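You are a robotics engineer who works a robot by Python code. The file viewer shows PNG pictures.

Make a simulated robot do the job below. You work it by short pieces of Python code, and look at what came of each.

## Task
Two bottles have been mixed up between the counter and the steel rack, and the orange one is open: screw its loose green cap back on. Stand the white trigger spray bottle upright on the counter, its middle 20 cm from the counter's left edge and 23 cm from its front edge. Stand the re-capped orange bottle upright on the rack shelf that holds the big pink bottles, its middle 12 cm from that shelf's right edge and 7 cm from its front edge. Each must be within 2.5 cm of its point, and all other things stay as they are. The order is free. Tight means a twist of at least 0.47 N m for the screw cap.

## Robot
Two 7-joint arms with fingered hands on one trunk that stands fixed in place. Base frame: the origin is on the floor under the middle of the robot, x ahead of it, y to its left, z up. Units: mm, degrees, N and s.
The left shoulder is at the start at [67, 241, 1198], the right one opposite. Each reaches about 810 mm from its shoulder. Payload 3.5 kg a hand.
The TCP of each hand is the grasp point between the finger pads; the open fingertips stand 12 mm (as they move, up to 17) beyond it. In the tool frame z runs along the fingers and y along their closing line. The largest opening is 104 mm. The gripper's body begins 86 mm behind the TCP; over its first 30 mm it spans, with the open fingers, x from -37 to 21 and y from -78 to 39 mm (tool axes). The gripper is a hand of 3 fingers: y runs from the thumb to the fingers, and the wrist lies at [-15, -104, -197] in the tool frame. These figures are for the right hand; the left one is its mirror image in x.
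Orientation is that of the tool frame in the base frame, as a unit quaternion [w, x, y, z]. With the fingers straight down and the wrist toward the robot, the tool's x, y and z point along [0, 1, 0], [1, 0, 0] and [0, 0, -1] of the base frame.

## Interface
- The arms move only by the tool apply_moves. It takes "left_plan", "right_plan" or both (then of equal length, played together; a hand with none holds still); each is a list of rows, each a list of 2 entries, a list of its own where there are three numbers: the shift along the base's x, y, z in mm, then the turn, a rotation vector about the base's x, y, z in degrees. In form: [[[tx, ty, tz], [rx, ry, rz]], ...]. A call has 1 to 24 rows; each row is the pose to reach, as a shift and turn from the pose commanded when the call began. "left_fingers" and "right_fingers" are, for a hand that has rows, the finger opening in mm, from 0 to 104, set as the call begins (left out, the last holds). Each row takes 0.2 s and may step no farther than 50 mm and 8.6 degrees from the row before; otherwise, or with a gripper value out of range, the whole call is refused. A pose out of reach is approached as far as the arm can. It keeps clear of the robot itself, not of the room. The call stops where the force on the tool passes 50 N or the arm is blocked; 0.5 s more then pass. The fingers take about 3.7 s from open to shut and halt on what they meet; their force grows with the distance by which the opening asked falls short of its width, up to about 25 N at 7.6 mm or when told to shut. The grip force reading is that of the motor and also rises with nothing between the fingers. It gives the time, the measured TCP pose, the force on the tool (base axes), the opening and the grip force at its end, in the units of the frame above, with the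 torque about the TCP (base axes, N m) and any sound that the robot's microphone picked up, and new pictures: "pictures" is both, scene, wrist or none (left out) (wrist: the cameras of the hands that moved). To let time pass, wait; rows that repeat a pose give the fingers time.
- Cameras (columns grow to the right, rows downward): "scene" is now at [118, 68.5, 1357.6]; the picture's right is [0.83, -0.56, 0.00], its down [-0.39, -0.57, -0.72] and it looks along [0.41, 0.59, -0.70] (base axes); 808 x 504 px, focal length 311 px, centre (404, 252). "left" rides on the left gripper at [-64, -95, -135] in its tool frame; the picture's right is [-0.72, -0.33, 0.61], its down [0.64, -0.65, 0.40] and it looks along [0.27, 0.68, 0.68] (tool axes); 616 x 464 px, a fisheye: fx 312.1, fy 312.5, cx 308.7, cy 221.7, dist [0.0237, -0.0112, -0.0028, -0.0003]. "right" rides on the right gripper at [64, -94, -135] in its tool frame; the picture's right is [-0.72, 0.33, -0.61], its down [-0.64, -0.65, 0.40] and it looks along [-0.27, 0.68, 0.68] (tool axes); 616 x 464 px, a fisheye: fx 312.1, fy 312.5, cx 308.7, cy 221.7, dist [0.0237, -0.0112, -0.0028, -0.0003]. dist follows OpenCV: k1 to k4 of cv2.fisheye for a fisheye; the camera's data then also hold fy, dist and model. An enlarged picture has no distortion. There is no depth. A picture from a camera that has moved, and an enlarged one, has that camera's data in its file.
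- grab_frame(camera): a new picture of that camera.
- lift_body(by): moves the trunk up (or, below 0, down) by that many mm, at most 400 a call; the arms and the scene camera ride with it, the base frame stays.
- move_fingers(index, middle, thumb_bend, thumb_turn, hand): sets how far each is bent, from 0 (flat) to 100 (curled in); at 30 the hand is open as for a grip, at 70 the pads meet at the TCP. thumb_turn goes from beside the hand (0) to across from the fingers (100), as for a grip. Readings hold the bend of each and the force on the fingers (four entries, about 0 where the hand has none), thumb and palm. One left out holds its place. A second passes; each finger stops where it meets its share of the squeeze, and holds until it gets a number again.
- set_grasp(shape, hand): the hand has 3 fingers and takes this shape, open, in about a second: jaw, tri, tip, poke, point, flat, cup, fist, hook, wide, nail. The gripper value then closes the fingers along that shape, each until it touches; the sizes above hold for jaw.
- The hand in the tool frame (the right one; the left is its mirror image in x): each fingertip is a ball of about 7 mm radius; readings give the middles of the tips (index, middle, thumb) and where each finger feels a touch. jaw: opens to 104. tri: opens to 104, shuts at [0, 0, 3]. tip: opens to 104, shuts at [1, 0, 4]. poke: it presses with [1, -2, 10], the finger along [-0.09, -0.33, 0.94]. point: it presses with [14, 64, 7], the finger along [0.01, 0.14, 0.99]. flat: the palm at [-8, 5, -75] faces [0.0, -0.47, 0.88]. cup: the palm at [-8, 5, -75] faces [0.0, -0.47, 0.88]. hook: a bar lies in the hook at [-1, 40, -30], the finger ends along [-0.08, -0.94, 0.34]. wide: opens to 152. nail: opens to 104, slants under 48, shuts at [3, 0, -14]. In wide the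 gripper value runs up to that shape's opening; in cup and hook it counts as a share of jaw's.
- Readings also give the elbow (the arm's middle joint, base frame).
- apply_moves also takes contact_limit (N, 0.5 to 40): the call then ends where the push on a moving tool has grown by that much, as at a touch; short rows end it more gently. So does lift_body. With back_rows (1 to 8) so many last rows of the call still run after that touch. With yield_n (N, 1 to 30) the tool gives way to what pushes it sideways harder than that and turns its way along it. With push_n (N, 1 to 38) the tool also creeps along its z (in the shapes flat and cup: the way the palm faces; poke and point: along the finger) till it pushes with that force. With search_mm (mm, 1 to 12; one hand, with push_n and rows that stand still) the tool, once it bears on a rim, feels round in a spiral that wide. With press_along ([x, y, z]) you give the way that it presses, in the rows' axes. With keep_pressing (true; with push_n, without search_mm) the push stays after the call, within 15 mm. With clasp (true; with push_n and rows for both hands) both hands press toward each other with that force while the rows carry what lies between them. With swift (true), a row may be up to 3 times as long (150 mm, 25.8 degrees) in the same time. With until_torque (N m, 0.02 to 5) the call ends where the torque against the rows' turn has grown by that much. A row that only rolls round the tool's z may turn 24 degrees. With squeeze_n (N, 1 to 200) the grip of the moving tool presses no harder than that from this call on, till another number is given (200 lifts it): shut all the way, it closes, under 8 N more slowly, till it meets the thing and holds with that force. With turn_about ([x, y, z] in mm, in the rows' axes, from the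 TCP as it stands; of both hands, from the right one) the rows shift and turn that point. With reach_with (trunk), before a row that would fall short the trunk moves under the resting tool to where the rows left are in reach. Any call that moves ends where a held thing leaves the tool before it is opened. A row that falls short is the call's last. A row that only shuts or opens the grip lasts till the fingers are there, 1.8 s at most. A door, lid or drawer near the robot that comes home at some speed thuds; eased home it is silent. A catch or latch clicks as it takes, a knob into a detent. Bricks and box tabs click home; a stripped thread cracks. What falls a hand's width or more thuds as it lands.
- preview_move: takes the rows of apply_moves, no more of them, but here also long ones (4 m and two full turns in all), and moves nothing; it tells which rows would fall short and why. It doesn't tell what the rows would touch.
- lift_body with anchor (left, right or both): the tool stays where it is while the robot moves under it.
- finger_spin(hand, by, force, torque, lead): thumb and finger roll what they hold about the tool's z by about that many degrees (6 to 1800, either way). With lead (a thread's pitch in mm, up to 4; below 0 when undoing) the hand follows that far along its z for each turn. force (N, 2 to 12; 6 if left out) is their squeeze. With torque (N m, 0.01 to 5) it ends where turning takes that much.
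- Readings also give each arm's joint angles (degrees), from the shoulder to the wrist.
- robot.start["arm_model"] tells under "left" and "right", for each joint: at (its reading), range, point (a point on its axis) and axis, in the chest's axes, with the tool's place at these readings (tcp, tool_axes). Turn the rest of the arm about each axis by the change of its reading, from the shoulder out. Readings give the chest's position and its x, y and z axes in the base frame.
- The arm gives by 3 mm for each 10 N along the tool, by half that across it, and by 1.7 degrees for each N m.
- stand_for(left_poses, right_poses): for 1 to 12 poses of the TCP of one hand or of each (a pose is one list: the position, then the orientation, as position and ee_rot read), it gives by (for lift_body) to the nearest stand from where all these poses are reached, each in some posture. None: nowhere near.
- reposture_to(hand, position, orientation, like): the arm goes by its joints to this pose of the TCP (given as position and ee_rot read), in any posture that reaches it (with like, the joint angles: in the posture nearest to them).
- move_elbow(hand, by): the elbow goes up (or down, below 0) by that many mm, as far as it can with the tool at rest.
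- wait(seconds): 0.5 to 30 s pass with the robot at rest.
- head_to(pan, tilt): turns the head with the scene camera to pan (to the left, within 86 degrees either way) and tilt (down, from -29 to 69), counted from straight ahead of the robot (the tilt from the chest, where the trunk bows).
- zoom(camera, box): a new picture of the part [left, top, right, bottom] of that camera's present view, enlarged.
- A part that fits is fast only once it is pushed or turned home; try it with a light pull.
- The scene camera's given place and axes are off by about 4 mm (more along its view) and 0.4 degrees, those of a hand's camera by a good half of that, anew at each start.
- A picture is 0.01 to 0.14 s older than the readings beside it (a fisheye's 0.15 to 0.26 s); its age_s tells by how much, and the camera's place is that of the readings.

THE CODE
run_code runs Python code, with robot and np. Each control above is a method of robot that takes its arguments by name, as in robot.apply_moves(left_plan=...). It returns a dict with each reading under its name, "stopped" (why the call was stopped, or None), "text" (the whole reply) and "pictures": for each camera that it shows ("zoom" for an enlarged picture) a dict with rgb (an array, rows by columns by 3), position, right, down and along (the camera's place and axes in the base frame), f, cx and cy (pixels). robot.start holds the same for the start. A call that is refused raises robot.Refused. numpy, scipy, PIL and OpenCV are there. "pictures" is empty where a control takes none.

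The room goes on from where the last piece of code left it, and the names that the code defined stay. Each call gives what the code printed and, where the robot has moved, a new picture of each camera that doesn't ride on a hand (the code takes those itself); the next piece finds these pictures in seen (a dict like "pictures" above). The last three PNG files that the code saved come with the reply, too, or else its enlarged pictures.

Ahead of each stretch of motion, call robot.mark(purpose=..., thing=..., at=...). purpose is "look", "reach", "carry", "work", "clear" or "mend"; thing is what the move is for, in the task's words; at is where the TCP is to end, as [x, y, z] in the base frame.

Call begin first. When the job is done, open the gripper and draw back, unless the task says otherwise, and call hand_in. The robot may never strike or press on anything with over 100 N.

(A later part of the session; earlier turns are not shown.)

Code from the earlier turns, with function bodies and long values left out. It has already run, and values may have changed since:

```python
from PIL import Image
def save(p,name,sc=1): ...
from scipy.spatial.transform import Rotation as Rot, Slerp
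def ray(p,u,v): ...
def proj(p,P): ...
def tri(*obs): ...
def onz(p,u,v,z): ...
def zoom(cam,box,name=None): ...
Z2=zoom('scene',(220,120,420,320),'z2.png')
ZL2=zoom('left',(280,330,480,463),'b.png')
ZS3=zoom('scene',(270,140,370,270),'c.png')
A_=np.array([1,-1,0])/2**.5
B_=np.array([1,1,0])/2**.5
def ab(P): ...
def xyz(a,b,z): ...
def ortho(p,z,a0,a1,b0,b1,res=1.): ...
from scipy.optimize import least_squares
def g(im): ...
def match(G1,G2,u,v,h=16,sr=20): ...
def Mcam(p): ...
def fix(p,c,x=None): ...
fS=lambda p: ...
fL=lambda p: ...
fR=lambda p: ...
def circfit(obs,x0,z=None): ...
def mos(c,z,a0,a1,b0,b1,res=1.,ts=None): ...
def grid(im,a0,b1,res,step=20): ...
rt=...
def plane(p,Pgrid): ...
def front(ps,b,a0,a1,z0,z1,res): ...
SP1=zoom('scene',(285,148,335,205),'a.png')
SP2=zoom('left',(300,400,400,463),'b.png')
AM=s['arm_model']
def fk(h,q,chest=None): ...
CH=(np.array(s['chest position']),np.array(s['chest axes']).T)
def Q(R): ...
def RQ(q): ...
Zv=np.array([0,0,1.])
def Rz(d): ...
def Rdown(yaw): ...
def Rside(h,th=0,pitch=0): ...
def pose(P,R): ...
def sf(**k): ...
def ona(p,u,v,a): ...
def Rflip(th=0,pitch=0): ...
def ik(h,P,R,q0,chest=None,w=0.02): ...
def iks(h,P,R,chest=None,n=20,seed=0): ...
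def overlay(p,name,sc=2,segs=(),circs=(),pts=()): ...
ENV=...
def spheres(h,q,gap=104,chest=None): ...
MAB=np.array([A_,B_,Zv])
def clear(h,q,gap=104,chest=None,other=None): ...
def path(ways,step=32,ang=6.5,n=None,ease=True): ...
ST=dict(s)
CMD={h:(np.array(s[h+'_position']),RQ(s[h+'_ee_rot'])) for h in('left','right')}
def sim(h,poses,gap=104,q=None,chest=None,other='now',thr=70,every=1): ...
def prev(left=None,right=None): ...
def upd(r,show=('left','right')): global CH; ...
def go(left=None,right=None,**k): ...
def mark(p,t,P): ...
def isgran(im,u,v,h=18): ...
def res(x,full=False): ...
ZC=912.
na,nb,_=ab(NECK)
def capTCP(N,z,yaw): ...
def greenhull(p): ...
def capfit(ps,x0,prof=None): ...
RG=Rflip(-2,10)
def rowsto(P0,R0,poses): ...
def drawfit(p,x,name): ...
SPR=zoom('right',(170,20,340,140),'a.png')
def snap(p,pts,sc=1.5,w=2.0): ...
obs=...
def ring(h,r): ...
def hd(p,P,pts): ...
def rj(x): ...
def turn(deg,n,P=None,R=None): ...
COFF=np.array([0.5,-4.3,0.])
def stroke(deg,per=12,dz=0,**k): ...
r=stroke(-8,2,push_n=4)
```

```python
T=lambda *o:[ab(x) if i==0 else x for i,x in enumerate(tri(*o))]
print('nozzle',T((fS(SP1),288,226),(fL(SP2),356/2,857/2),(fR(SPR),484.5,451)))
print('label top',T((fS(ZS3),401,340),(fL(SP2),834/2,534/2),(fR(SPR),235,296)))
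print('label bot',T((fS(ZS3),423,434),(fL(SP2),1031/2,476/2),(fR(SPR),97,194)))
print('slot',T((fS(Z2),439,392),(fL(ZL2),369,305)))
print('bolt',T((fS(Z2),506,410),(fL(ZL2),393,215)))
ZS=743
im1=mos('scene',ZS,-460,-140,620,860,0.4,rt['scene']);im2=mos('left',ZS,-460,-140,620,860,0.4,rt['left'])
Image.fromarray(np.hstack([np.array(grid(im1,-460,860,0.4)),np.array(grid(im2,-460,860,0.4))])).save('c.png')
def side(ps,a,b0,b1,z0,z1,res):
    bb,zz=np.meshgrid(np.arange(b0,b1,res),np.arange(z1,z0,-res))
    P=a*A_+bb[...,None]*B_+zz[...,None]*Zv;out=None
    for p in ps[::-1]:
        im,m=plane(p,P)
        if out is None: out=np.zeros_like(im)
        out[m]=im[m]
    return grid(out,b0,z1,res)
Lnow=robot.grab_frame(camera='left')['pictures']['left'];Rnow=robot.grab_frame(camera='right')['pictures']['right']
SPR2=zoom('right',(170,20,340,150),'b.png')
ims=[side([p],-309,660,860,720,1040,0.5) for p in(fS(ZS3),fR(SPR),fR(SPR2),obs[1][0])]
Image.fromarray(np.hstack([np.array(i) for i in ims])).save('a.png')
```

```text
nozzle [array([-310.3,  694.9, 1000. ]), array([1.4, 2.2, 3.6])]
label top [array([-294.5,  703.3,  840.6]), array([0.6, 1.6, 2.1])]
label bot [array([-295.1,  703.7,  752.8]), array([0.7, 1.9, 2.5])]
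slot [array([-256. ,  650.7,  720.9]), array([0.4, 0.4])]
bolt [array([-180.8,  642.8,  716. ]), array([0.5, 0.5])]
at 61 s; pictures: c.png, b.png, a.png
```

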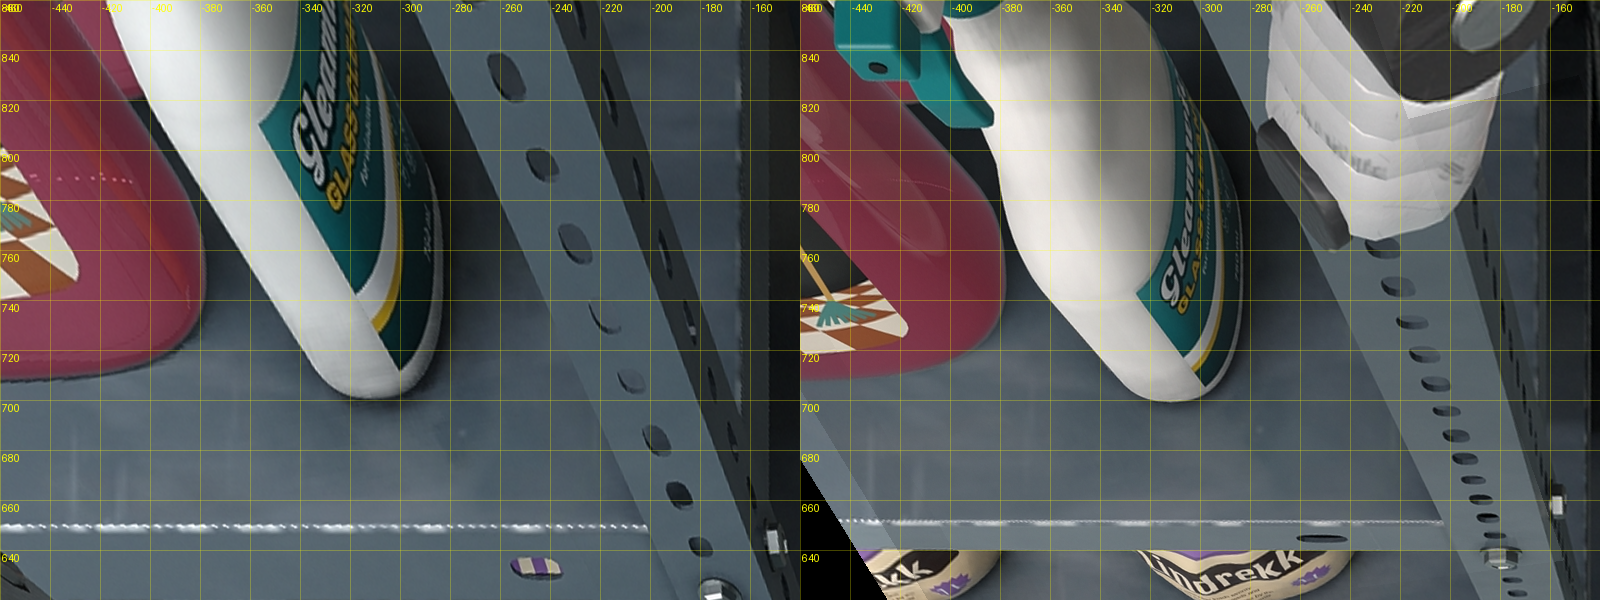

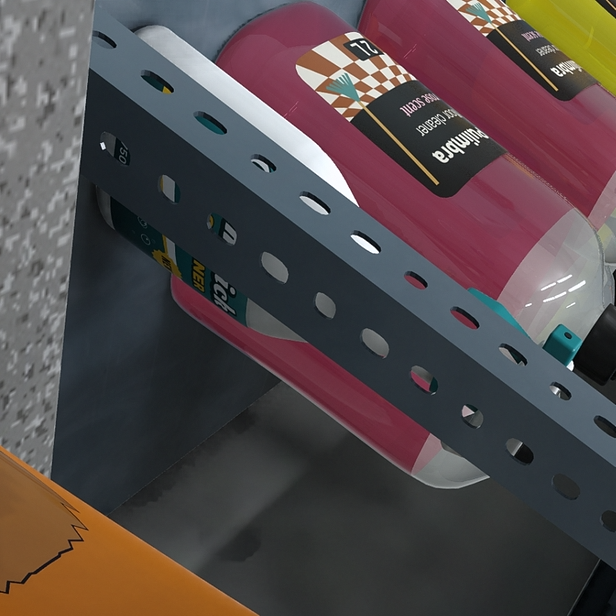

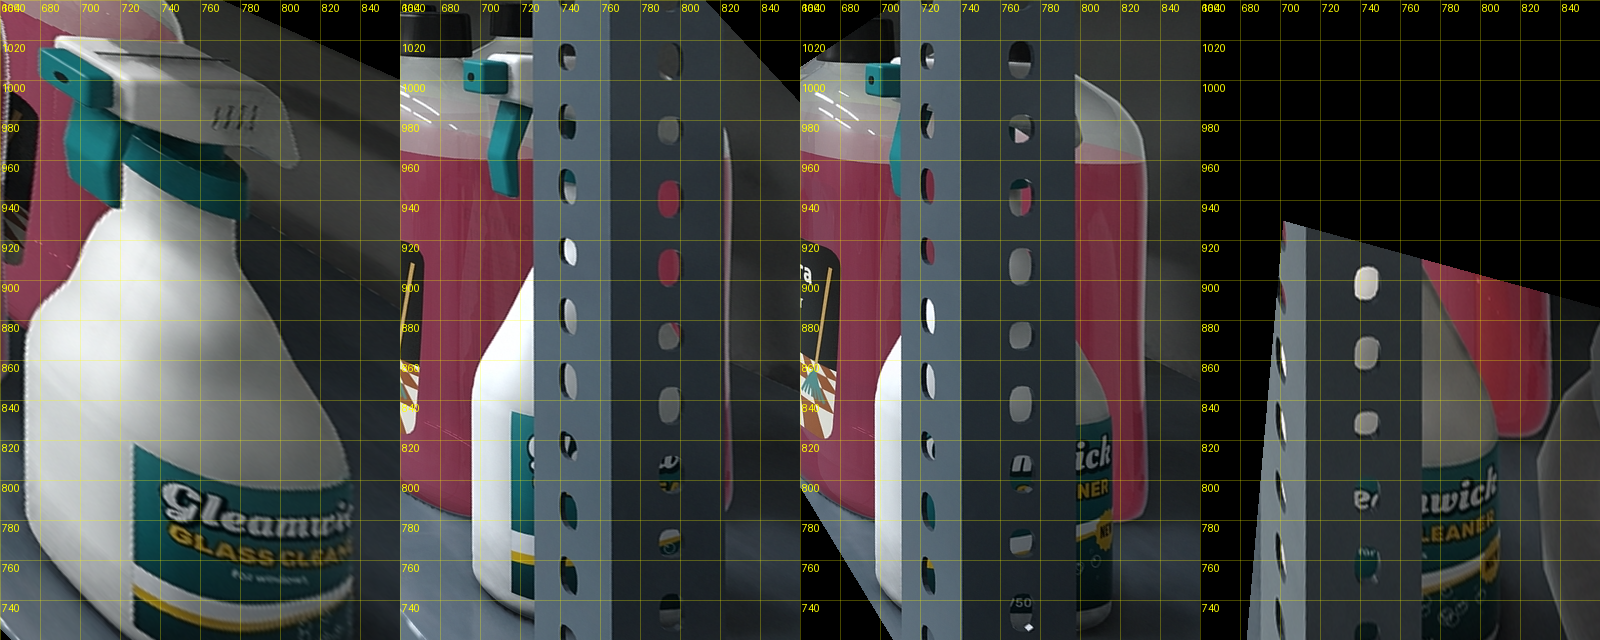

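```python
ZS=742;sa,sb=-310.5,754
ENV.update({'post':([-202,646,0],[-161,688,2000],0),'shelf':([-1100,650,703],[-163,1130,742],0),'upper':([-1100,650,1122],[-163,1130,1500],0),
'pink':([-520,709,700],[-378,793,1040],38),'pink2':([-900,709,700],[-520,900,1040],20),'pink3':([-900,800,700],[-372,900,1040],30),'spray':([-339,699,700],[-282,809,885],27),'sprayhead':([-327,692,860],[-293,795,1018],8),'neck':([71,582,1100],[119,630,1182],12)})
def spheres(h,q,gap=104,chest=None):
    t,Rt,pt,ax=fk(h,q,chest);m=1 if h=='right' else -1;out=[]
    def chain(name,ps,tool=True):
        for (p0,r0),(p1,r1) in zip(ps[:-1],ps[1:]):
            p0=np.array(p0,float);p1=np.array(p1,float)
            if tool: p0=t+Rt@(p0*[m,1,1]);p1=t+Rt@(p1*[m,1,1])
            n=max(2,int(np.linalg.norm(p1-p0)/10))
            for f in np.linspace(0,1,n): out.append((name,p0+(p1-p0)*f,r0+(r1-r0)*f))
    y=gap/2+7
    for x0,x1 in((6,12),(-11,-16)): chain('finger',[((x0,y,4),8),((x1,64-(59-y)*.5,-35),10),((x1,28,-86),13)])
    chain('thumb',[((0,-y,3),9),((0,-54+(59-y)*.5,-50),14),((0,-55,-105),23)])
    chain('body',[((-8,8,-98),29),((-12,-62,-141),37),((-15,-104,-197),50)])
    chain('cam',[((67,-103,-143),22),((10,-70,-150),14)])
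    chain('fore',[(pt[5],46),(pt[4],44),(pt[3],52)],False);chain('upper',[(pt[3],52),(pt[2],52)],False)
    return [o[0] for o in out],np.array([o[1] for o in out]),np.array([o[2] for o in out])
TH=-5;RS=Rside('left',TH)
for name,P,R in[('shelf',xyz(sa,sb,858),RS),('pre',xyz(sa,600,870),RS),('counter',xyz(177,734,1028),Rside('left',0))]:
    print(name)
    for m,q in iks('left',P,R,n=14)[:8]:
        print('  ',round(m),q.round(),ab(fk('left',q)[2][3]).round(),' '.join(f'{k}:{v[0]:.0f}({v[1]})' for k,v in clear('left',q,60).items() if v[0]<50))
grid(mos('scene',ZC,-50,330,480,880,0.4),-50,880,0.4).save('a.png')
```

```text
shelf
   37 [ 2. 14. 48. 75. 88. 28. 17.] [-193.  278.  910.] post:25(cam) pink:7(finger) spray:-2(thumb) sprayhead:9(thumb)
   31 [ -15.   54.   -7.   75.  -44.  -72. -141.] [-325.  359. 1022.] post:25(cam) pink:7(finger) spray:-2(thumb) sprayhead:9(thumb)
   31 [11.  8. 61. 75. 68. 17. 24.] [-146.  286.  904.] post:25(cam) pink:7(finger) spray:-2(thumb) sprayhead:9(thumb)
   31 [  17.   73.  -69.   75.  -17.  -84. -119.] [-302.  436. 1087.] post:25(cam) pink:7(finger) spray:-2(thumb) sprayhead:9(thumb)
   29 [  35.   74.  -94.   75.  -11.  -86. -113.] [-287.  452. 1098.] post:25(cam) pink:7(finger) spray:-2(thumb) sprayhead:9(thumb)
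   26 [22.  3. 76. 75.  9.  9. 68.] [-99. 307. 909.] post:25(cam) pink:7(finger) spray:-2(thumb) sprayhead:9(thumb)
   22 [  14.    6.   65.   75. -122.  -14. -150.] [-132.  291.  904.] post:25(cam) pink:7(finger) spray:-2(thumb) sprayhead:9(thumb)
   19 [  13.    7.   64.   75. -118.  -15. -153.] [-138.  289.  904.] post:25(cam) pink:7(finger) spray:-2(thumb) sprayhead:9(thumb)
pre
   20 [ -45.   53.   -3.  105.  -47.  -95. -136.] [-383.  298. 1064.] 
   19 [-22.  -4.  45. 105.  94.  33.  16.] [-216.  124.  925.] 
   13 [ 48. -10. 126. 105.  78. -47. -22.] [ 27. 324. 957.] 
   8 [ 58.  -1. 139. 105.  71. -62. -27.] [ 22. 383. 989.] 
   6 [  -2.  -17.   69.  105. -117.   -8. -149.] [-107.  145.  904.] 
   3 [  8. -20.  80. 105. -44.   6. 130.] [-65. 170. 905.] 
   2 [  16.   79.  -89.  105.  -14. -113. -105.] [-320.  432. 1115.] 
   2 [  18.   79.  -92.  105.  -14. -113. -104.] [-319.  434. 1115.] 
counter
   16 [53. -7. -1. 52. 86. 87. -7.] [  66.  358. 1007.] counter:48(fore) orange:13(finger)
   10 [ 53. -13.  13.  52.  73.  80.  -6.] [  84.  338. 1013.] orange:13(finger)
   5 [ 56. -18.  26.  52.  59.  74.  -3.] [ 100.  323. 1023.] orange:13(finger)
   0 [  68.   17.  -67.   52.  -27. -113. -172.] [  21.  447. 1063.] orange:13(finger)
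   0 [  68.   17.  -67.   52.  -27. -113. -172.] [  21.  447. 1063.] orange:13(finger)
   0 [  98.  -21.  147.   52.  122.  -74. -138.] [ 146.  356. 1178.] orange:13(finger)
   0 [  74.   18.  -80.   52.  -13. -115. -166.] [  22.  457. 1083.] orange:12(fore)
at 61 s; pictures: a.png
```

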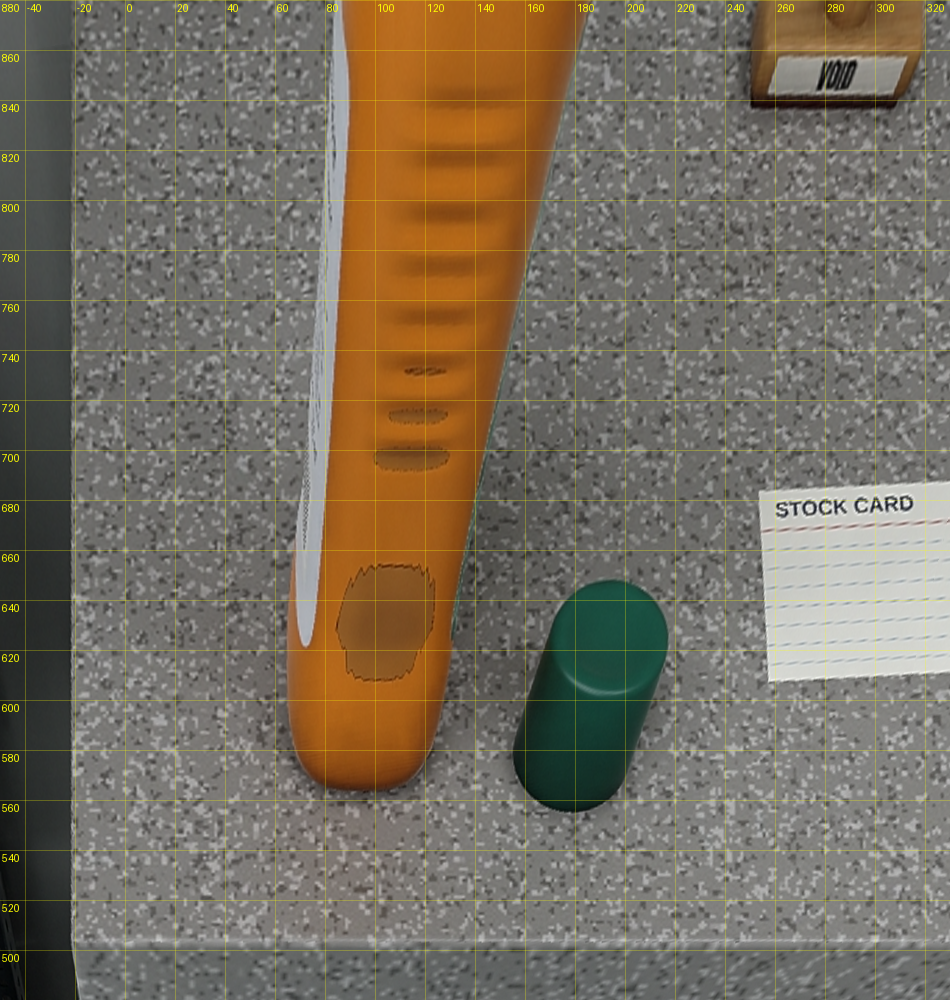

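```python
TA,TB=178.5,732.5
Pl,Rl=CMD['left'];ax_=Pl+Rl@COFF
RR=Rflip(-62,10)
prr=path([CMD['right'],(xyz(na,555,1082),RG),(xyz(na+12,505,1086),Rflip(-4,10)),(xyz(300,370,1085),Rflip(-30,10)),(np.array([480,-260,1075.]),RR)],step=34,ang=6)
print(len(prr));qr=sim('right',prr,90,thr=60,every=2);prev(right=prr)
pl1=path([CMD['left'],(Pl+Zv*38,Rdown(-58)),(xyz(70,580,1240),Rdown(-40)),(xyz(10,520,1245),Rdown(-15))],step=25)
ql=sim('left',pl1,75,thr=70);prev(pl1)
PRE=(xyz(sa+2,600,868),RS)
qg,e=ik('left',*PRE,np.array([-25,5,40,105,100,40,16.]));print(qg,e)
for f in np.linspace(0,1,11):
    q=ql[-1]+(qg-ql[-1])*f;t,Rt,pt,_=fk('left',q);print(ab(t).round(),'y',ab(Rt[:,1]),'z',ab(Rt[:,2]),'wrist',ab(pt[5]).round(),'el',ab(pt[3]).round(),' '.join(f'{k}:{v[0]:.0f}({v[1]})' for k,v in clear('left',q,75).items() if v[0]<90))
```

```text
19
0 [  93.  573. 1080.] [  85.  -13.  -89.   71. -129.    8.  123.] e0 el [ 346.  145. 1138.] orange:11(thumb) neck:28(finger)
2 [ 102.  517. 1085.] [  75.   -5.  -79.   91. -145.   24.  127.] e0 el [ 375.  111. 1087.] orange:34(finger) neck:57(finger)
4 [ 132.  471. 1086.] [  66.    2.  -74.  107. -157.   36.  132.] e0 el [ 390.   75. 1047.] 
6 [ 195.  431. 1086.] [  61.   11.  -70.  119. -163.   44.  136.] e0 el [ 415.   30. 1027.] 
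8 [ 273.  389. 1085.] [  54.   21.  -61.  128. -164.   49.  134.] e0 el [ 433.  -27. 1008.] 
10 [ 338.  338. 1084.] [  43.   28.  -49.  136. -164.   53.  130.] e0 el [429. -85. 985.] 
12 [ 396.  287. 1082.] [  35.   37.  -39.  142. -164.   54.  130.] e0 el [ 429. -144.  983.] 
14 [ 445.  239. 1080.] [  27.   47.  -30.  144. -164.   48.  135.] e7 el [ 434. -205. 1003.] 
16 [ 487.  196. 1078.] [  16.   56.  -18.  144. -164.   41.  139.] e12 el [ 428. -258. 1028.] 
18 [ 523.  156. 1075.] [   2.   60.   -3.  144. -164.   37.  142.] e11 el [ 410. -297. 1043.] 
right hand would fall short: row 14, 15, 16, 17, 18, 19 (row 14: joint 4, 5 at its end (1 is at the shoulder); short by 13.0 mm and 1.0 degrees; the last pose is in reach with the trunk moved by 50.0 mm; with reach_with the robot looks for a place from which the rows are in reach)
right fingertips at the last pose, as now bent (base frame): [[491.0, -234.0, 1067.0], [494.0, -234.0, 1083.0], [471.0, -297.0, 1072.0]]
0 [ 101.  607. 1182.] [-36. 119.  57.  78. 136. -77. -48.] e0 el [-211.  486. 1308.] post:38(fore) upper:43(fore) orange:38(thumb) neck:5(thumb)
1 [ 101.  607. 1200.] [-34. 120.  57.  78. 135. -78. -44.] e0 el [-210.  483. 1316.] post:42(fore) upper:46(fore) orange:56(thumb) neck:16(thumb)
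2 [  95.  602. 1218.] [-30. 119.  56.  80. 132. -77. -36.] e0 el [-221.  477. 1321.] post:46(fore) upper:51(fore) neck:34(thumb)
3 [  81.  590. 1234.] [-24. 116.  55.  86. 128. -78. -25.] e0 el [-241.  468. 1321.] post:53(fore) upper:57(fore) neck:43(finger)
4 [  66.  576. 1241.] [-18. 112.  54.  93. 123. -78. -14.] e0 el [-262.  461. 1314.] post:63(fore) upper:68(fore) neck:47(finger)
5 [  51.  562. 1243.] [-13. 109.  54. 100. 117. -80.  -3.] e0 el [-279.  455. 1304.] neck:50(finger)
6 [  36.  547. 1244.] [ -9. 106.  54. 106. 113. -83.   7.] e0 el [-292.  451. 1293.] neck:54(finger)
7 [  23.  533. 1245.] [ -5. 103.  55. 111. 110. -86.  15.] e0 el [-302.  447. 1283.] neck:61(finger)
8 [  10.  520. 1245.] [ -2. 101.  55. 115. 108. -90.  22.] e0 el [-309.  445. 1274.] 
every row is in reach
left fingertips at the last pose, as now bent (base frame): [[394.0, 349.0, 1238.0], [397.0, 365.0, 1238.0], [343.0, 368.0, 1239.0]]
[-26.7   1.2  38.2 104.8  97.8  41.2  18.2] 0.001538580374076739
[  10.  520. 1245.] y [ 0.9  0.5 -0. ] z [-0. -0. -1.] wrist [ -88.  481. 1442.] el [-309.  445. 1274.] neck:72(finger)
[  35.  547. 1233.] y [0.8 0.5 0.2] z [ 0.3 -0.1 -1. ] wrist [-116.  524. 1396.] el [-320.  447. 1221.] post:80(body) upper:85(body) neck:49(finger)
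[  47.  579. 1225.] y [0.7 0.6 0.4] z [ 0.6 -0.2 -0.8] wrist [-143.  557. 1341.] el [-329.  438. 1169.] post:41(body) upper:45(body) orange:85(thumb) neck:44(finger)
[  44.  616. 1215.] y [0.5 0.7 0.5] z [ 0.8 -0.1 -0.6] wrist [-168.  579. 1279.] el [-334.  421. 1118.] post:16(body) upper:20(body) orange:68(thumb) neck:44(thumb)
[  23.  656. 1198.] y [0.3 0.8 0.5] z [ 0.9 -0.  -0.4] wrist [-190.  588. 1212.] el [-335.  394. 1072.] post:-1(body) upper:3(body) orange:61(thumb) neck:48(thumb)
[ -14.  693. 1169.] y [-0.   0.9  0.5] z [ 1.   0.1 -0.2] wrist [-208.  585. 1142.] el [-331.  360. 1030.] post:-19(body) upper:-15(body) orange:72(thumb) neck:80(thumb)
[ -66.  719. 1125.] y [-0.3  0.9  0.4] z [ 0.9  0.3 -0. ] wrist [-223.  568. 1074.] el [-324.  319.  995.] post:-34(body) upper:-28(body)
[-127.  727. 1069.] y [-0.6  0.8  0.3] z [0.8 0.6 0.1] wrist [-232.  539. 1008.] el [-312.  274.  967.] post:-23(body) upper:18(finger) sprayhead:64(body)
[-192.  712. 1002.] y [-0.8  0.6  0.2] z [0.6 0.8 0.1] wrist [-235.  499.  948.] el [-295.  225.  948.] post:-13(thumb) sprayhead:18(finger)
[-255.  669.  933.] y [-0.9  0.4  0.1] z [0.4 0.9 0.1] wrist [-232.  450.  896.] el [-273.  176.  938.] post:2(thumb) pink:81(finger) spray:42(finger) sprayhead:-5(finger)
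[-309.  600.  868.] y [-1.   0.1 -0. ] z [0.1 1.  0. ] wrist [-222.  394.  853.] el [-247.  128.  936.] post:69(thumb) spray:90(finger) sprayhead:82(finger)
at 61 s; pictures: scene
```

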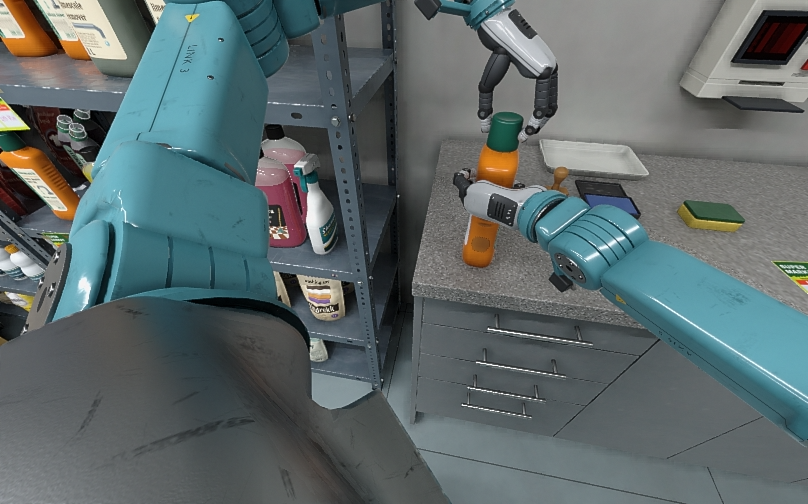

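```python
def fkb(h,Qs):
    m=AM[h];n=len(Qs);R=np.tile(np.eye(3),(n,1,1));t=np.zeros((n,3));pts=[];axs=[]
    for i in range(7):
        p=np.array(m['point'][i]);ax=np.array(m['axis'][i]);ax=ax/np.linalg.norm(ax)
        pts.append(R@p+t);axs.append(R@ax)
        K=np.array([[0,-ax[2],ax[1]],[ax[2],0,-ax[0]],[-ax[1],ax[0],0]]);th=np.radians(Qs[:,i]-m['at'][i])[:,None,None]
        Ri=np.eye(3)+np.sin(th)*K+(1-np.cos(th))*(K@K)
        t=t+np.einsum('nij,nj->ni',R,p-Ri@p);R=R@Ri
    cp,cR=CH
    return (R@np.array(m['tcp'])+t)@cR.T+cp,cR@R@np.array(m['tool_axes']).T,np.stack(pts,1)@cR.T+cp,np.stack(axs,1)@cR.T
TS=np.array([[0,48,4,20],[0,-48,3,12],[0,55,-35,25],[8,8,-98,32],[0,-55,-80,23],[12,-62,-141,37],[15,-104,-197,50],[-67,-103,-143,24]])
def clearb(Qs,keys):
    t,R,pt,ax=fkb('left',Qs)
    P=np.concatenate([t[:,None]+np.einsum('nij,kj->nki',R,TS[:,:3]),np.stack([pt[:,3],pt[:,4],pt[:,4]*.66+pt[:,5]*.34,pt[:,4]*.33+pt[:,5]*.67],1)],1);rad=np.r_[TS[:,3],52,46,46,46]
    Pa=P@MAB.T;o=[]
    for k in keys:
        lo,hi,rr=ENV[k];q=np.maximum(np.array(lo)+rr-Pa,Pa-np.array(hi)+rr)
        o.append(np.linalg.norm(np.maximum(q,0),axis=2)+np.minimum(q.max(2),0)-rad-rr)
    q=np.maximum(np.array([-150,-150,0])-P,P-np.array([170,150,1480]));o.append(np.linalg.norm(np.maximum(q,0),axis=2)-rad+20)
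    return np.concatenate(o,1),t,R,pt,ax
rgL=np.array(AM['left']['range'])
def optpath(qa,qb,goal,N=16,wn=1.0):
    def r(x):
        Qs=np.vstack([qa,x.reshape(-1,7)]);d,t,R,pt,ax=clearb(Qs,['counter','post','upper','shelf','orange','neck','spray','sprayhead'])
        need=np.minimum(65,np.maximum(d[0],0)[None]+12*np.arange(len(Qs))[:,None])
        J=np.concatenate([np.cross(ax,t[:,None]-pt)/300,ax],2).transpose(0,2,1)
        nv=np.stack([(-1)**i*np.linalg.det(np.delete(J,i,2)) for i in range(7)],1);nv/=np.linalg.norm(nv,axis=1,keepdims=True)+0.02
        dq=np.diff(Qs,axis=0)
        return np.r_[dq.ravel()*.25,np.diff(Qs,2,axis=0).ravel()*.5,np.diff(t,axis=0).ravel()*.12,np.diff(t,2,axis=0).ravel()*.3,np.maximum(need-d,0).ravel()*.4,(dq*(nv[1:]+nv[:-1])/2).sum(1)*wn,
          np.maximum(0,15-np.minimum(Qs-rgL[:,0],rgL[:,1]-Qs)).ravel(),(t[-1]-goal[0])*3,np.degrees(Rot.from_matrix(R[-1]@goal[1].T).as_rotvec())*8]
    x0=np.linspace(qa,qb,N+1)[1:];x0[:,3]+=30*np.sin(np.linspace(0,np.pi,N+1)[1:])
    s_=least_squares(r,x0.ravel(),max_nfev=80);print('cost',s_.cost);return np.vstack([qa,s_.x.reshape(-1,7)])
import time;t0=time.time()
Qo=optpath(ql[1],qg,PRE);print(time.time()-t0)
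for q in Qo:
    t,Rt,pt,_=fk('left',q);print(q.round(),ab(t).round(),'y',ab(Rt[:,1]),'z',ab(Rt[:,2]),'el',ab(pt[3]).round(),' '.join(f'{k}:{v[0]:.0f}({v[1]})' for k,v in clear('left',q,75).items() if v[0]<70))
```

```text
cost 451.02180573154817
4.015169143676758
[-34. 120.  57.  78. 135. -78. -44.] [ 101.  607. 1200.] y [ 1.  -0.2  0. ] z [-0. -0. -1.] el [-210.  483. 1316.] post:42(fore) upper:46(fore) orange:56(thumb) neck:16(thumb)
[-27. 111.  58.  94. 119. -67. -41.] [  96.  619. 1217.] y [ 1.  -0.2  0.1] z [ 0.1  0.3 -0.9] el [-255.  471. 1298.] post:54(fore) upper:58(fore) neck:32(thumb)
[-22.  99.  59. 107. 105. -56. -38.] [  87.  632. 1230.] y [ 1.  -0.2  0.2] z [ 0.3  0.5 -0.8] el [-297.  460. 1253.] post:63(fore) upper:68(fore) neck:45(thumb)
[-22.  86.  59. 117.  92. -44. -36.] [  73.  643. 1236.] y [ 0.9 -0.2  0.4] z [ 0.4  0.7 -0.6] el [-328.  441. 1192.] post:64(body) upper:69(body) neck:54(thumb)
[-22.  73.  57. 123.  82. -29. -34.] [  54.  649. 1235.] y [ 0.8 -0.2  0.6] z [ 0.5  0.7 -0.4] el [-346.  412. 1132.] post:63(body) upper:68(body) neck:62(thumb)
[-23.  60.  51. 127.  76. -14. -32.] [  33.  649. 1224.] y [ 0.6 -0.2  0.8] z [ 0.6  0.8 -0.3] el [-351.  376. 1077.] post:66(body) neck:66(thumb)
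[-24.  50.  45. 129.  72.   2. -33.] [  10.  643. 1206.] y [ 0.4 -0.2  0.9] z [ 0.6  0.8 -0.1] el [-349.  336. 1034.] neck:70(finger)
[-27.  41.  39. 130.  68.  17. -32.] [ -15.  632. 1182.] y [ 0.2 -0.1  1. ] z [ 0.6  0.8 -0. ] el [-346.  296. 1008.] 
[-30.  34.  34. 130.  64.  29. -29.] [ -43.  615. 1154.] y [ 0.  -0.1  1. ] z [0.5 0.9 0.1] el [-342.  257.  993.] 
[-33.  27.  30. 130.  60.  40. -25.] [ -72.  595. 1124.] y [-0.1 -0.1  1. ] z [0.4 0.9 0.1] el [-338.  217.  984.] 
[-37.  21.  26. 129.  59.  48. -21.] [-104.  575. 1092.] y [-0.2 -0.   1. ] z [0.4 0.9 0.1] el [-332.  177.  982.] post:67(finger)
[-40.  15.  24. 127.  60.  54. -15.] [-137.  560. 1057.] y [-0.4  0.   0.9] z [0.3 0.9 0.1] el [-324.  144.  983.] post:69(finger)
[-41.  11.  24. 125.  65.  57.  -9.] [-172.  555. 1021.] y [-0.5  0.1  0.8] z [0.3 1.  0.1] el [-315.  122.  984.] 
[-41.   8.  24. 121.  73.  57.  -2.] [-207.  558.  984.] y [-0.7  0.2  0.7] z [0.2 1.  0. ] el [-308.  113.  982.] 
[-39.   7.  26. 117.  81.  55.   5.] [-242.  568.  945.] y [-0.8  0.2  0.5] z [ 0.2  1.  -0. ] el [-300.  113.  976.] 
[-36.   7.  29. 111.  92.  53.  13.] [-276.  582.  907.] y [-0.9  0.2  0.3] z [ 0.2  1.  -0. ] el [-292.  122.  966.] post:66(thumb)
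[-31.   8.  32. 105. 102.  50.  20.] [-308.  600.  868.] y [-1.   0.1  0. ] z [ 0.1  1.  -0. ] el [-281.  139.  952.] post:69(thumb)
at 61 s; pictures: none, as the robot has not moved
```

```python
ways=[CMD['left'],(Pl+Zv*20,Rl),(Pl+Zv*44,Rdown(-60))]+[(fk('left',q)[0]+Zv*k,Rot.from_matrix(fk('left',q)[1]).as_matrix()) for q,k in zip(Qo[1:-1],[8,5,3]+[0]*20)]+[PRE]
pl2=path(ways,step=28,ang=7.5,ease=False);print(len(pl2))
prr=path([CMD['right'],(xyz(na,555,1082),RG),(xyz(na+10,512,1086),Rflip(-3,10)),(xyz(190,492,1088),Rflip(-12,10)),(xyz(380,480,1090),Rflip(-30,10)),(xyz(570,400,1090),Rflip(-50,10))],step=34,ang=6)
qr=sim('right',prr,90,thr=60,every=3,other=None);prev(right=prr)
ql2=sim('left',pl2,74,thr=60,every=2,other=None)
GS=(xyz(sa+2,sb-2,858),RS)
carry=[GS,(xyz(sa+2,sb-10,878),RS),(xyz(sa,640,885),RS),(xyz(sa+20,570,910),RS),(xyz(-190,525,1010),Rside('left',-3)),(xyz(-60,490,1065),Rside('left',0)),(xyz(90,475,1068),Rside('left',0)),(xyz(195,510,1068),Rside('left',0)),(xyz(222,600,1065),Rside('left',0)),(xyz(200,690,1055),Rside('left',0)),(xyz(TA,TB,1045),Rside('left',0))]
pc=path([PRE]+carry,step=40)
qc=sim('left',pc,56,q=ql2[-1],other=[qr[-1]],thr=60,every=2)
prev(pl2[1::3]+[PRE]+carry)
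```

```text
34
0 [  93.  573. 1080.] [  85.  -13.  -89.   71. -129.    8.  123.] e0 el [ 346.  145. 1138.] orange:11(thumb) neck:28(finger)
3 [ 121.  503. 1087.] [  72.   -1.  -77.   96. -148.   27.  129.] e0 el [ 386.   97. 1075.] orange:38(finger)
6 [ 238.  488. 1089.] [  70.   11.  -71.  103. -151.   31.  131.] e0 el [ 431.   47. 1067.] 
9 [ 361.  482. 1090.] [  70.   20.  -67.  100. -151.   29.  132.] e0 el [ 460.    9. 1074.] 
12 [ 466.  456. 1090.] [  69.   27.  -63.   98. -152.   29.  133.] e0 el [ 477.  -27. 1077.] 
15 [ 546.  415. 1090.] [  67.   35.  -59.   98. -153.   29.  135.] e0 el [ 489.  -65. 1078.] 
16 [ 570.  400. 1090.] [  67.   37.  -58.   98. -153.   29.  135.] e0 el [ 492.  -77. 1080.] 
every row is in reach
right fingertips at the last pose, as now bent (base frame): [[691.0, -92.0, 1082.0], [694.0, -92.0, 1098.0], [684.0, -158.0, 1087.0]]
0 [ 101.  607. 1190.] [-37. 120.  58.  76. 137. -79. -50.] e0 el [-206.  486. 1312.] post:39(fore) upper:43(fore) orange:46(thumb) neck:8(thumb)
2 [  99.  612. 1218.] [-29. 117.  58.  84. 129. -73. -44.] e0 el [-231.  476. 1314.] post:48(fore) upper:52(fore) neck:31(thumb)
4 [  94.  623. 1228.] [-24. 109.  58.  97. 116. -64. -41.] e0 el [-266.  468. 1292.] post:56(fore) neck:41(thumb)
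6 [  86.  633. 1235.] [-21.  98.  59. 108. 104. -55. -38.] e0 el [-300.  459. 1249.] neck:49(thumb)
8 [  74.  642. 1239.] [-21.  86.  59. 116.  93. -44. -36.] e0 el [-326.  442. 1195.] neck:56(thumb)
10 [  56.  649. 1235.] [-22.  74.  57. 123.  83. -31. -34.] e0 el [-344.  416. 1138.] 
12 [  37.  649. 1226.] [-21.  62.  52. 127.  77. -18. -33.] e0 el [-349.  383. 1082.] 
14 [  15.  645. 1210.] [-22.  51.  46. 129.  75.  -3. -36.] e0 el [-347.  344. 1037.] 
16 [ -14.  633. 1183.] [-27.  42.  39. 130.  70.  17. -33.] e0 el [-348.  299. 1012.] 
18 [ -49.  611. 1148.] [-31.  33.  33. 130.  64.  32. -29.] e0 el [-344.  249.  992.] 
20 [ -84.  587. 1112.] [-35.  25.  28. 130.  60.  43. -24.] e0 el [-338.  203.  985.] 
22 [-119.  567. 1076.] [-39.  18.  25. 129.  60.  51. -19.] e0 el [-330.  162.  984.] 
24 [-156.  556. 1038.] [-41.  13.  23. 126.  63.  56. -12.] e0 el [-321.  132.  985.] 
26 [-194.  557.  998.] [-41.  10.  24. 123.  70.  58.  -5.] e0 el [-312.  117.  984.] 
28 [-230.  564.  958.] [-40.   8.  25. 118.  79.  57.   3.] e0 el [-304.  114.  979.] 
30 [-265.  577.  919.] [-37.   8.  27. 113.  88.  54.  11.] e0 el [-297.  120.  970.] 
32 [-295.  592.  884.] [-34.   8.  30. 107.  98.  52.  18.] e0 el [-287.  132.  958.] 
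33 [-308.  600.  868.] [-31.   8.  32. 105. 103.  50.  20.] e0 el [-282.  140.  952.] 
0 [-308.  659.  863.] [-23.  15.  32.  95. 106.  48.  18.] e0 el [-277.  194.  938.] post:60(thumb) spray:32(finger) sprayhead:25(finger)
2 [-308.  733.  859.] [-11.  23.  31.  80. 106.  46.  19.] e0 el [-263.  265.  933.] post:42(thumb) pink:20(finger) spray:-4(finger) sprayhead:8(finger)
4 [-308.  750.  866.] [ -9.  25.  31.  78. 108.  45.  18.] e0 el [-260.  280.  935.] post:28(cam) pink:11(finger) spray:-4(finger) sprayhead:8(finger) pink3:56(finger)
6 [-310.  686.  882.] [-20.  18.  34.  95. 111.  47.  13.] e0 el [-278.  215.  937.] post:57(thumb) pink:44(finger) spray:13(finger) sprayhead:10(finger)
8 [-303.  599.  895.] [-33.   7.  33. 111. 107.  50.  14.] e0 el [-284.  132.  956.] 
10 [-263.  550.  942.] [-38.  -1.  29. 129. 108.  55.   4.] e0 el [-270.   86.  968.] 
12 [-192.  526. 1009.] [-32.  -6.  18. 144. 104.  64. -16.] e2 el [-228.   80.  949.] 
14 [-109.  500. 1054.] [-18. -15.  -0. 144.  82.  71. -27.] e13 el [-142.   92.  923.] 
16 [ -18.  484. 1066.] [ -9. -23. -14. 137.  69.  76. -33.] e0 el [-72.  93. 926.] 
18 [  75.  475. 1068.] [  4. -23. -22. 120.  64.  89. -33.] e0 el [-24. 136. 924.] 
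20 [ 165.  491. 1068.] [ 22. -23. -23.  98.  67. 100. -30.] e0 el [ 34. 194. 940.] orange:59(finger)
22 [ 210.  539. 1067.] [ 35. -22. -17.  81.  73. 102. -25.] e0 el [ 69. 239. 965.] orange:50(finger)
24 [ 221.  614. 1064.] [ 45. -18. -10.  68.  80.  98. -18.] e0 el [ 84. 289. 989.] orange:34(finger) neck:51(finger)
26 [ 204.  677. 1057.] [ 50. -12.  -6.  61.  84.  93. -15.] e0 el [  78.  327. 1000.] orange:18(finger) neck:45(finger)
28 [ 178.  732. 1045.] [ 53.  -6.  -2.  54.  88.  88. -10.] e0 el [  66.  359. 1009.] counter:60(fore) orange:14(finger) neck:51(finger)
left hand would fall short: row 18, 19, 20, 21, 22, 23 (row 18: joint 4 at its end (1 is at the shoulder); short by 144.0 mm and 4.0 degrees; another posture of the arm reaches the last pose; with reach_with the robot looks for a place from which the rows are in reach)
left fingertips at the last pose, as now bent (base frame): [[631.0, 410.0, 1048.0], [632.0, 408.0, 1032.0], [669.0, 371.0, 1043.0]]
at 61 s; pictures: scene
```

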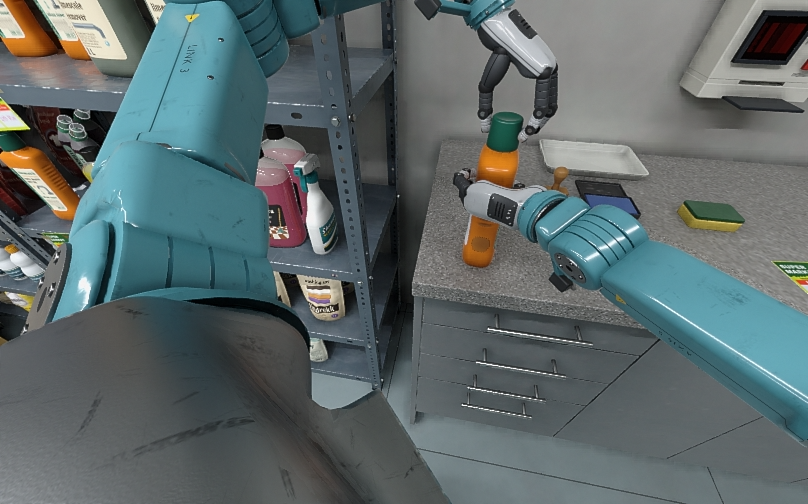

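```python
def boxd(P,rad,keys):
    Pa=P@MAB.T;o=[]
    for k in keys:
        lo,hi,rr=ENV[k];q=np.maximum(np.array(lo)+rr-Pa,Pa-np.array(hi)+rr)
        o.append(np.linalg.norm(np.maximum(q,0),axis=-1)+np.minimum(q.max(-1),0)-rad-rr)
    return np.concatenate(o,-1)
# held spray bottle as spheres in the left tool frame (x is down)
HS=np.array([[x,-4,z,29] for x in(92,50,5) for z in(-27,0,27)]+[[110,-4,z,8] for z in(-47,47)]+[[110,y,0,8] for y in(-25,17)]+[[-50,-4,0,28],[-110,-4,-35,18],[-140,-4,-45,18],[-135,-4,20,25]],float)
def optcarry(Q0,goal,HS,keys,needmax=45,wn=0.6):
    qa=Q0[0];N=len(Q0)-1
    def alld(Qs):
        d,t,R,pt,ax=clearb(Qs,keys);P=t[:,None]+np.einsum('nij,kj->nki',R,HS[:,:3])
        return np.concatenate([d,boxd(P,HS[:,3],keys)],1),t,R,pt,ax
    d0=alld(Q0[[0,-1]])[0];i=np.arange(N+1)[:,None]
    need=np.minimum(needmax,np.minimum(np.maximum(d0[0],0)+7*i,np.maximum(d0[1],0)+7*(N-i)))
    def r(x):
        Qs=np.vstack([qa,x.reshape(-1,7)]);d,t,R,pt,ax=alld(Qs)
        J=np.concatenate([np.cross(ax,t[:,None]-pt)/300,ax],2).transpose(0,2,1)
        nv=np.stack([(-1)**i*np.linalg.det(np.delete(J,i,2)) for i in range(7)],1);nv/=np.linalg.norm(nv,axis=1,keepdims=True)+0.02
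        dq=np.diff(Qs,axis=0)
        return np.r_[dq.ravel()*.2,np.diff(Qs,2,axis=0).ravel()*.3,np.diff(t,axis=0).ravel()*.12,np.diff(t,2,axis=0).ravel()*.2,np.diff(R[:,:,2],axis=0).ravel()*20,np.maximum(need-d,0).ravel()*.6,(dq*(nv[1:]+nv[:-1])/2).sum(1)*wn,
          np.maximum(0,13-np.minimum(Qs-rgL[:,0],rgL[:,1]-Qs)).ravel()*2,(t[-1]-goal[0])*3,np.degrees(Rot.from_matrix(R[-1]@goal[1].T).as_rotvec())*8,(R[1:,2,:]-goal[1][2]).ravel()*600]
    s_=least_squares(r,Q0[1:].ravel(),max_nfev=120);print('cost',s_.cost);return np.vstack([qa,s_.x.reshape(-1,7)])
def theta(R): z=ab(R[:,2]);return np.degrees(np.arctan2(-z[0],z[1]))
def heldclear(P,R,HS,keys):
    return {k:round(float(boxd(P+HS[:,:3]@R.T,HS[:,3],[k]).min())) for k in keys}
KEYS=['counter','post','upper','shelf','orange','neck']
Qc=optcarry(np.array(qc[6:]),carry[-1],HS,KEYS)
for q in Qc:
    t,Rt,pt,_=fk('left',q);print(q.round(),ab(t).round(),'th %.0f'%theta(Rt),'el',pt[3].round(),' '.join(f'{k}:{v[0]:.0f}({v[1]})' for k,v in clear('left',q,56,other=qr[-1]).items() if v[0]<60 and 'spray' not in k),{k:v for k,v in heldclear(t,Rt,HS,KEYS).items() if v<60})
```

```text
cost 955.2573722077419
[-20.  18.  34.  95. 111.  47.  13.] [-310.  686.  882.] th -5 el [-45. 348. 937.] post:57(thumb) pink:44(finger) {'shelf': 19}
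[-22.  12.  33. 105. 112.  57.   6.] [-307.  646.  898.] th 2 el [-57. 321. 933.] post:57(thumb) {'shelf': 35}
[-22.   8.  31. 113. 111.  66.   0.] [-298.  610.  916.] th 9 el [-60. 297. 929.] post:58(thumb) {'upper': 49, 'shelf': 54}
[-21.   4.  27. 120. 107.  76.  -6.] [-277.  582.  937.] th 15 el [-52. 277. 922.] post:58(thumb) {'post': 57, 'upper': 44}
[-17.   2.  22. 126. 103.  84. -13.] [-250.  562.  964.] th 19 el [-33. 263. 913.]  {'post': 49, 'upper': 47}
[-11.   1.  17. 129.  96.  91. -21.] [-217.  549.  994.] th 23 el [ -5. 254. 904.]  {'post': 44, 'upper': 56}
[ -4.   1.  11. 131.  90.  96. -30.] [-179.  546. 1025.] th 24 el [ 34. 251. 897.]  {'post': 45, 'upper': 59}
[  4.   1.   4. 131.  83. 100. -38.] [-137.  544. 1057.] th 24 el [ 76. 246. 895.]  {'post': 49}
[ 11.  -0.  -4. 131.  78. 102. -46.] [ -93.  538. 1089.] th 21 el [114. 238. 899.]  {}
[ 17.  -2. -13. 132.  74. 103. -54.] [ -46.  524. 1121.] th 16 el [144. 226. 905.]  {}
[ 22.  -2. -26. 134.  72. 106. -61.] [  10.  499. 1146.] th 6 el [167. 219. 913.] orange:59(thumb) {'orange': 41, 'neck': 58}
[ 27.  -2. -40. 134.  78. 108. -65.] [  88.  470. 1163.] th -12 el [187. 210. 922.]  {'orange': 35, 'neck': 58}
[ 31.  -2. -41. 132.  91. 104. -61.] [ 148.  482. 1168.] th -25 el [204. 212. 929.]  {'orange': 44}
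[ 34.  -3. -38. 124.  97. 102. -57.] [ 189.  500. 1168.] th -27 el [222. 206. 940.] orange:60(finger) {}
[ 38.  -4. -36. 115.  99. 101. -51.] [ 219.  523. 1164.] th -26 el [238. 201. 952.] orange:57(finger) {}
[ 41.  -5. -33. 105. 101.  99. -46.] [ 241.  549. 1156.] th -24 el [253. 198. 963.] orange:57(finger) {}
[ 44.  -5. -31.  96. 102.  98. -40.] [ 254.  578. 1144.] th -22 el [265. 199. 973.] orange:59(finger) {}
[ 47.  -5. -29.  88. 103.  97. -34.] [ 260.  608. 1130.] th -19 el [276. 202. 982.]  {}
[ 49.  -4. -26.  80. 104.  95. -29.] [ 260.  639. 1115.] th -17 el [286. 207. 991.]  {}
[ 51.  -3. -24.  72. 104.  94. -23.] [ 254.  668. 1098.] th -14 el [294. 214. 999.]  {}
[ 53.  -2. -23.  65. 104.  94. -18.] [ 237.  695. 1081.] th -10 el [ 300.  222. 1005.] orange:51(finger) {'counter': 48}
[ 54.   0. -21.  60. 104.  94. -14.] [ 212.  717. 1063.] th -6 el [ 304.  231. 1009.] orange:35(finger) neck:54(finger) {'counter': 30}
[ 55.   2. -19.  54. 104.  96.  -9.] [ 179.  732. 1045.] th -0 el [ 306.  240. 1012.] counter:58(fore) orange:14(finger) neck:51(finger) {'counter': 12, 'orange': 57}
at 61 s; pictures: none, as the robot has not moved
```

```python
mark('clear','green cap',pl2[2][0])
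r=go(left=[CMD['left']],left_fingers=72)
pr_=[CMD['right']]*6+prr
mark('reach','white trigger spray bottle',GS[0])
r=go(left=pl2[:23],right=pr_,right_fingers=96)
if not r['stopped']: prev(pl2[23:]+[GS])
print(clear('left',ST['left_joint angles'],74))
```

```text
t 63.7 stopped None chest [  47.1    0.9 1200.6] {'left_mean force': [0.97, -0.13, 0.26], 'right_mean force': [-0.98, 0.29, 0.07], 'right_touch': [[6.1, 25.4, 4.5], [-11.3, 25.4, 3.2], [0.6, -33.0, 2.2]], "left joints allow a turn about the tool's z of": [50.0, -170.0]}
left ab [ 101.4  607.8 1162.3] err [0.4 0.9 0.2] [0.2 0.1 1.4] F [-0.   0.8 -0.2] T [0.01, 0.01, -0.01] gap 74.0 0.0 [0.0, 0.0, 0.0, 0.0, 0.1, 0.0] 
   q [-38.4, 118.0, 57.1, 79.9, 135.8, -75.6, -50.8] el [-211.6  486.8 1301. ] tips [[-5.8, 43.0, 5.4], [11.4, 42.8, 4.5], [-0.7, -44.4, 3.1]]
t 69.0 stopped None chest [  46.9    0.7 1200.8] {"left joints allow a turn about the tool's z of": [140.0, -50.0], "right joints allow a turn about the tool's z of": [70.0, -230.0]}
left ab [-119.6  563.9 1074. ] err [-0.5 -3.1 -1.8] [0.3 1.  0.1] F [ 0.5 -0.8  0.4] T [-0.01, -0.01, 0.0] gap 74.0 0.1 [0.0, 0.0, 0.0, 0.0, 0.0, 0.0] 
   q [-41.3, 22.9, 23.1, 128.3, 62.7, 56.3, -21.6] el [-343.3  174.9  995.9] tips [[-5.8, 43.0, 5.4], [11.4, 42.8, 4.5], [-0.7, -44.4, 3.1]]
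right ab [ 570.6  397.5 1087. ] err [ 0.6 -2.5 -3. ] [-0.4  0.5 -0.8] F [-0.1 -0.7  0.2] T [0.04, 0.0, -0.03] gap 93.5 0.2 [0.0, 0.0, 0.0, 0.0, 0.0, 0.1] 
   q [65.5, 36.5, -56.3, 98.4, -153.9, 30.7, 135.0] el [ 491.2  -77.1 1074.7] tips [[5.8, 55.7, 3.9], [-11.3, 56.4, 3.8], [-0.1, -55.4, 1.2]]
every row is in reach
left fingertips at the last pose, as now bent (base frame): [[289.0, 785.0, 862.0], [289.0, 785.0, 845.0], [344.0, 718.0, 854.0]]
{'counter': (np.float64(108.3197401799745), 'cam'), 'post': (np.float64(68.03165841719876), 'finger'), 'shelf': (np.float64(284.35911645988455), 'body'), 'upper': (np.float64(72.75215658673109), 'finger'), 'pink': (np.float64(298.64782790759205), 'finger'), 'orange': (np.float64(161.20465441943017), 'thumb'), 'neck': (np.float64(185.3549554008474), 'thumb'), 'spray': (np.float64(275.2213737272979), 'thumb'), 'sprayhead': (np.float64(213.81217543594946), 'finger'), 'stamp': (np.float64(429.2182663146304), 'thumb'), 'pink2': (np.float64(404.7677840777779), 'finger'), 'pink3': (np.float64(343.2635586591275), 'finger')}
at 69 s; pictures: scene
```

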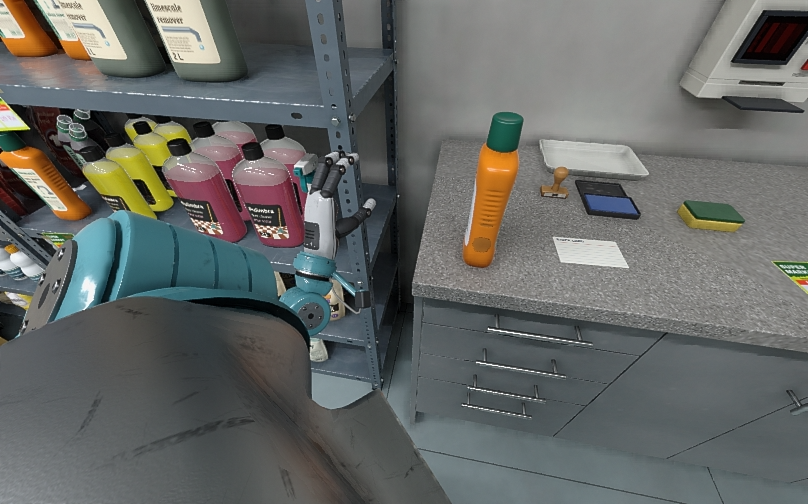

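```python
p5=path([CMD['left']]+pl2[24:31:2]+[(xyz(sa+8,607,872),Rot.from_matrix(Slerp([0,1],Rot.from_matrix([pl2[30][1],RS]))(0.9).as_matrix()).as_matrix()),(xyz(sa+2,660,860),RS)],step=28,ang=7.5,ease=False)
qs=sim('left',p5,74,thr=60,every=3)
r=go(left=p5)
Lp=robot.grab_frame(camera='left')['pictures']['left']
def sprayrings(a0,b0):
    out=[]
    for z,ra,rb in[(750,28,55),(845,28,55),(935,15,15),(955,17,17)]:
        t=np.linspace(0,2*np.pi,33);c=[xyz(a0+ra*np.sign(np.cos(k))*abs(np.cos(k))**.8,b0+rb*np.sign(np.sin(k))*abs(np.sin(k))**.8,z) for k in t];out+=list(zip(c[:-1],c[1:]))
    return out
overlay(fL(Lp),'a.png',2,segs=sprayrings(sa,sb)+[(xyz(-163,650.5,ZS),xyz(-600,650.5,ZS)),(xyz(-202,646,700),xyz(-202,646,1200)),(xyz(-163,650.5,ZS),xyz(-163,1130,ZS))])
b=zoom('scene',(240,140,400,300),'b.png')
```

```text
0 [-137.  560. 1057.] [-42.  20.  22. 128.  65.  59. -18.] e0 el [-341.  159.  996.] 
3 [-192.  557. 1000.] [-43.  14.  21. 123.  73.  62.  -7.] e0 el [-329.  131.  993.] 
6 [-245.  569.  941.] [-41.  12.  23. 116.  85.  61.   6.] e0 el [-318.  127.  984.] 
9 [-294.  594.  884.] [-35.  12.  27. 106.  99.  57.  19.] e0 el [-304.  144.  966.] 
12 [-308.  660.  860.] [-25.  18.  29.  94. 108.  52.  20.] e0 el [-290.  202.  946.] post:53(thumb) pink:56(finger) spray:36(finger) sprayhead:30(finger)
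t 72.1 stopped None chest [  46.8    0.6 1201. ] {"left joints allow a turn about the tool's z of": [360.0, -50.0]}
left ab [-308.4  660.2  855.5] err [ 0.1  0.2 -4.5] [ 0.4  1.1 -0.1] F [-0.8  0.3 -0.3] T [0.0, 0.01, 0.01] gap 74.0 0.0 [0.0, 0.0, 0.1, 0.0, 0.0, 0.0] 
   q [-24.5, 18.9, 27.5, 92.9, 105.9, 53.3, 22.2] el [-289.7  201.9  944.9] tips [[-5.8, 43.0, 5.4], [11.4, 42.8, 4.5], [-0.7, -44.4, 3.1]]
at 72 s; pictures: scene, a.png, b.png
```

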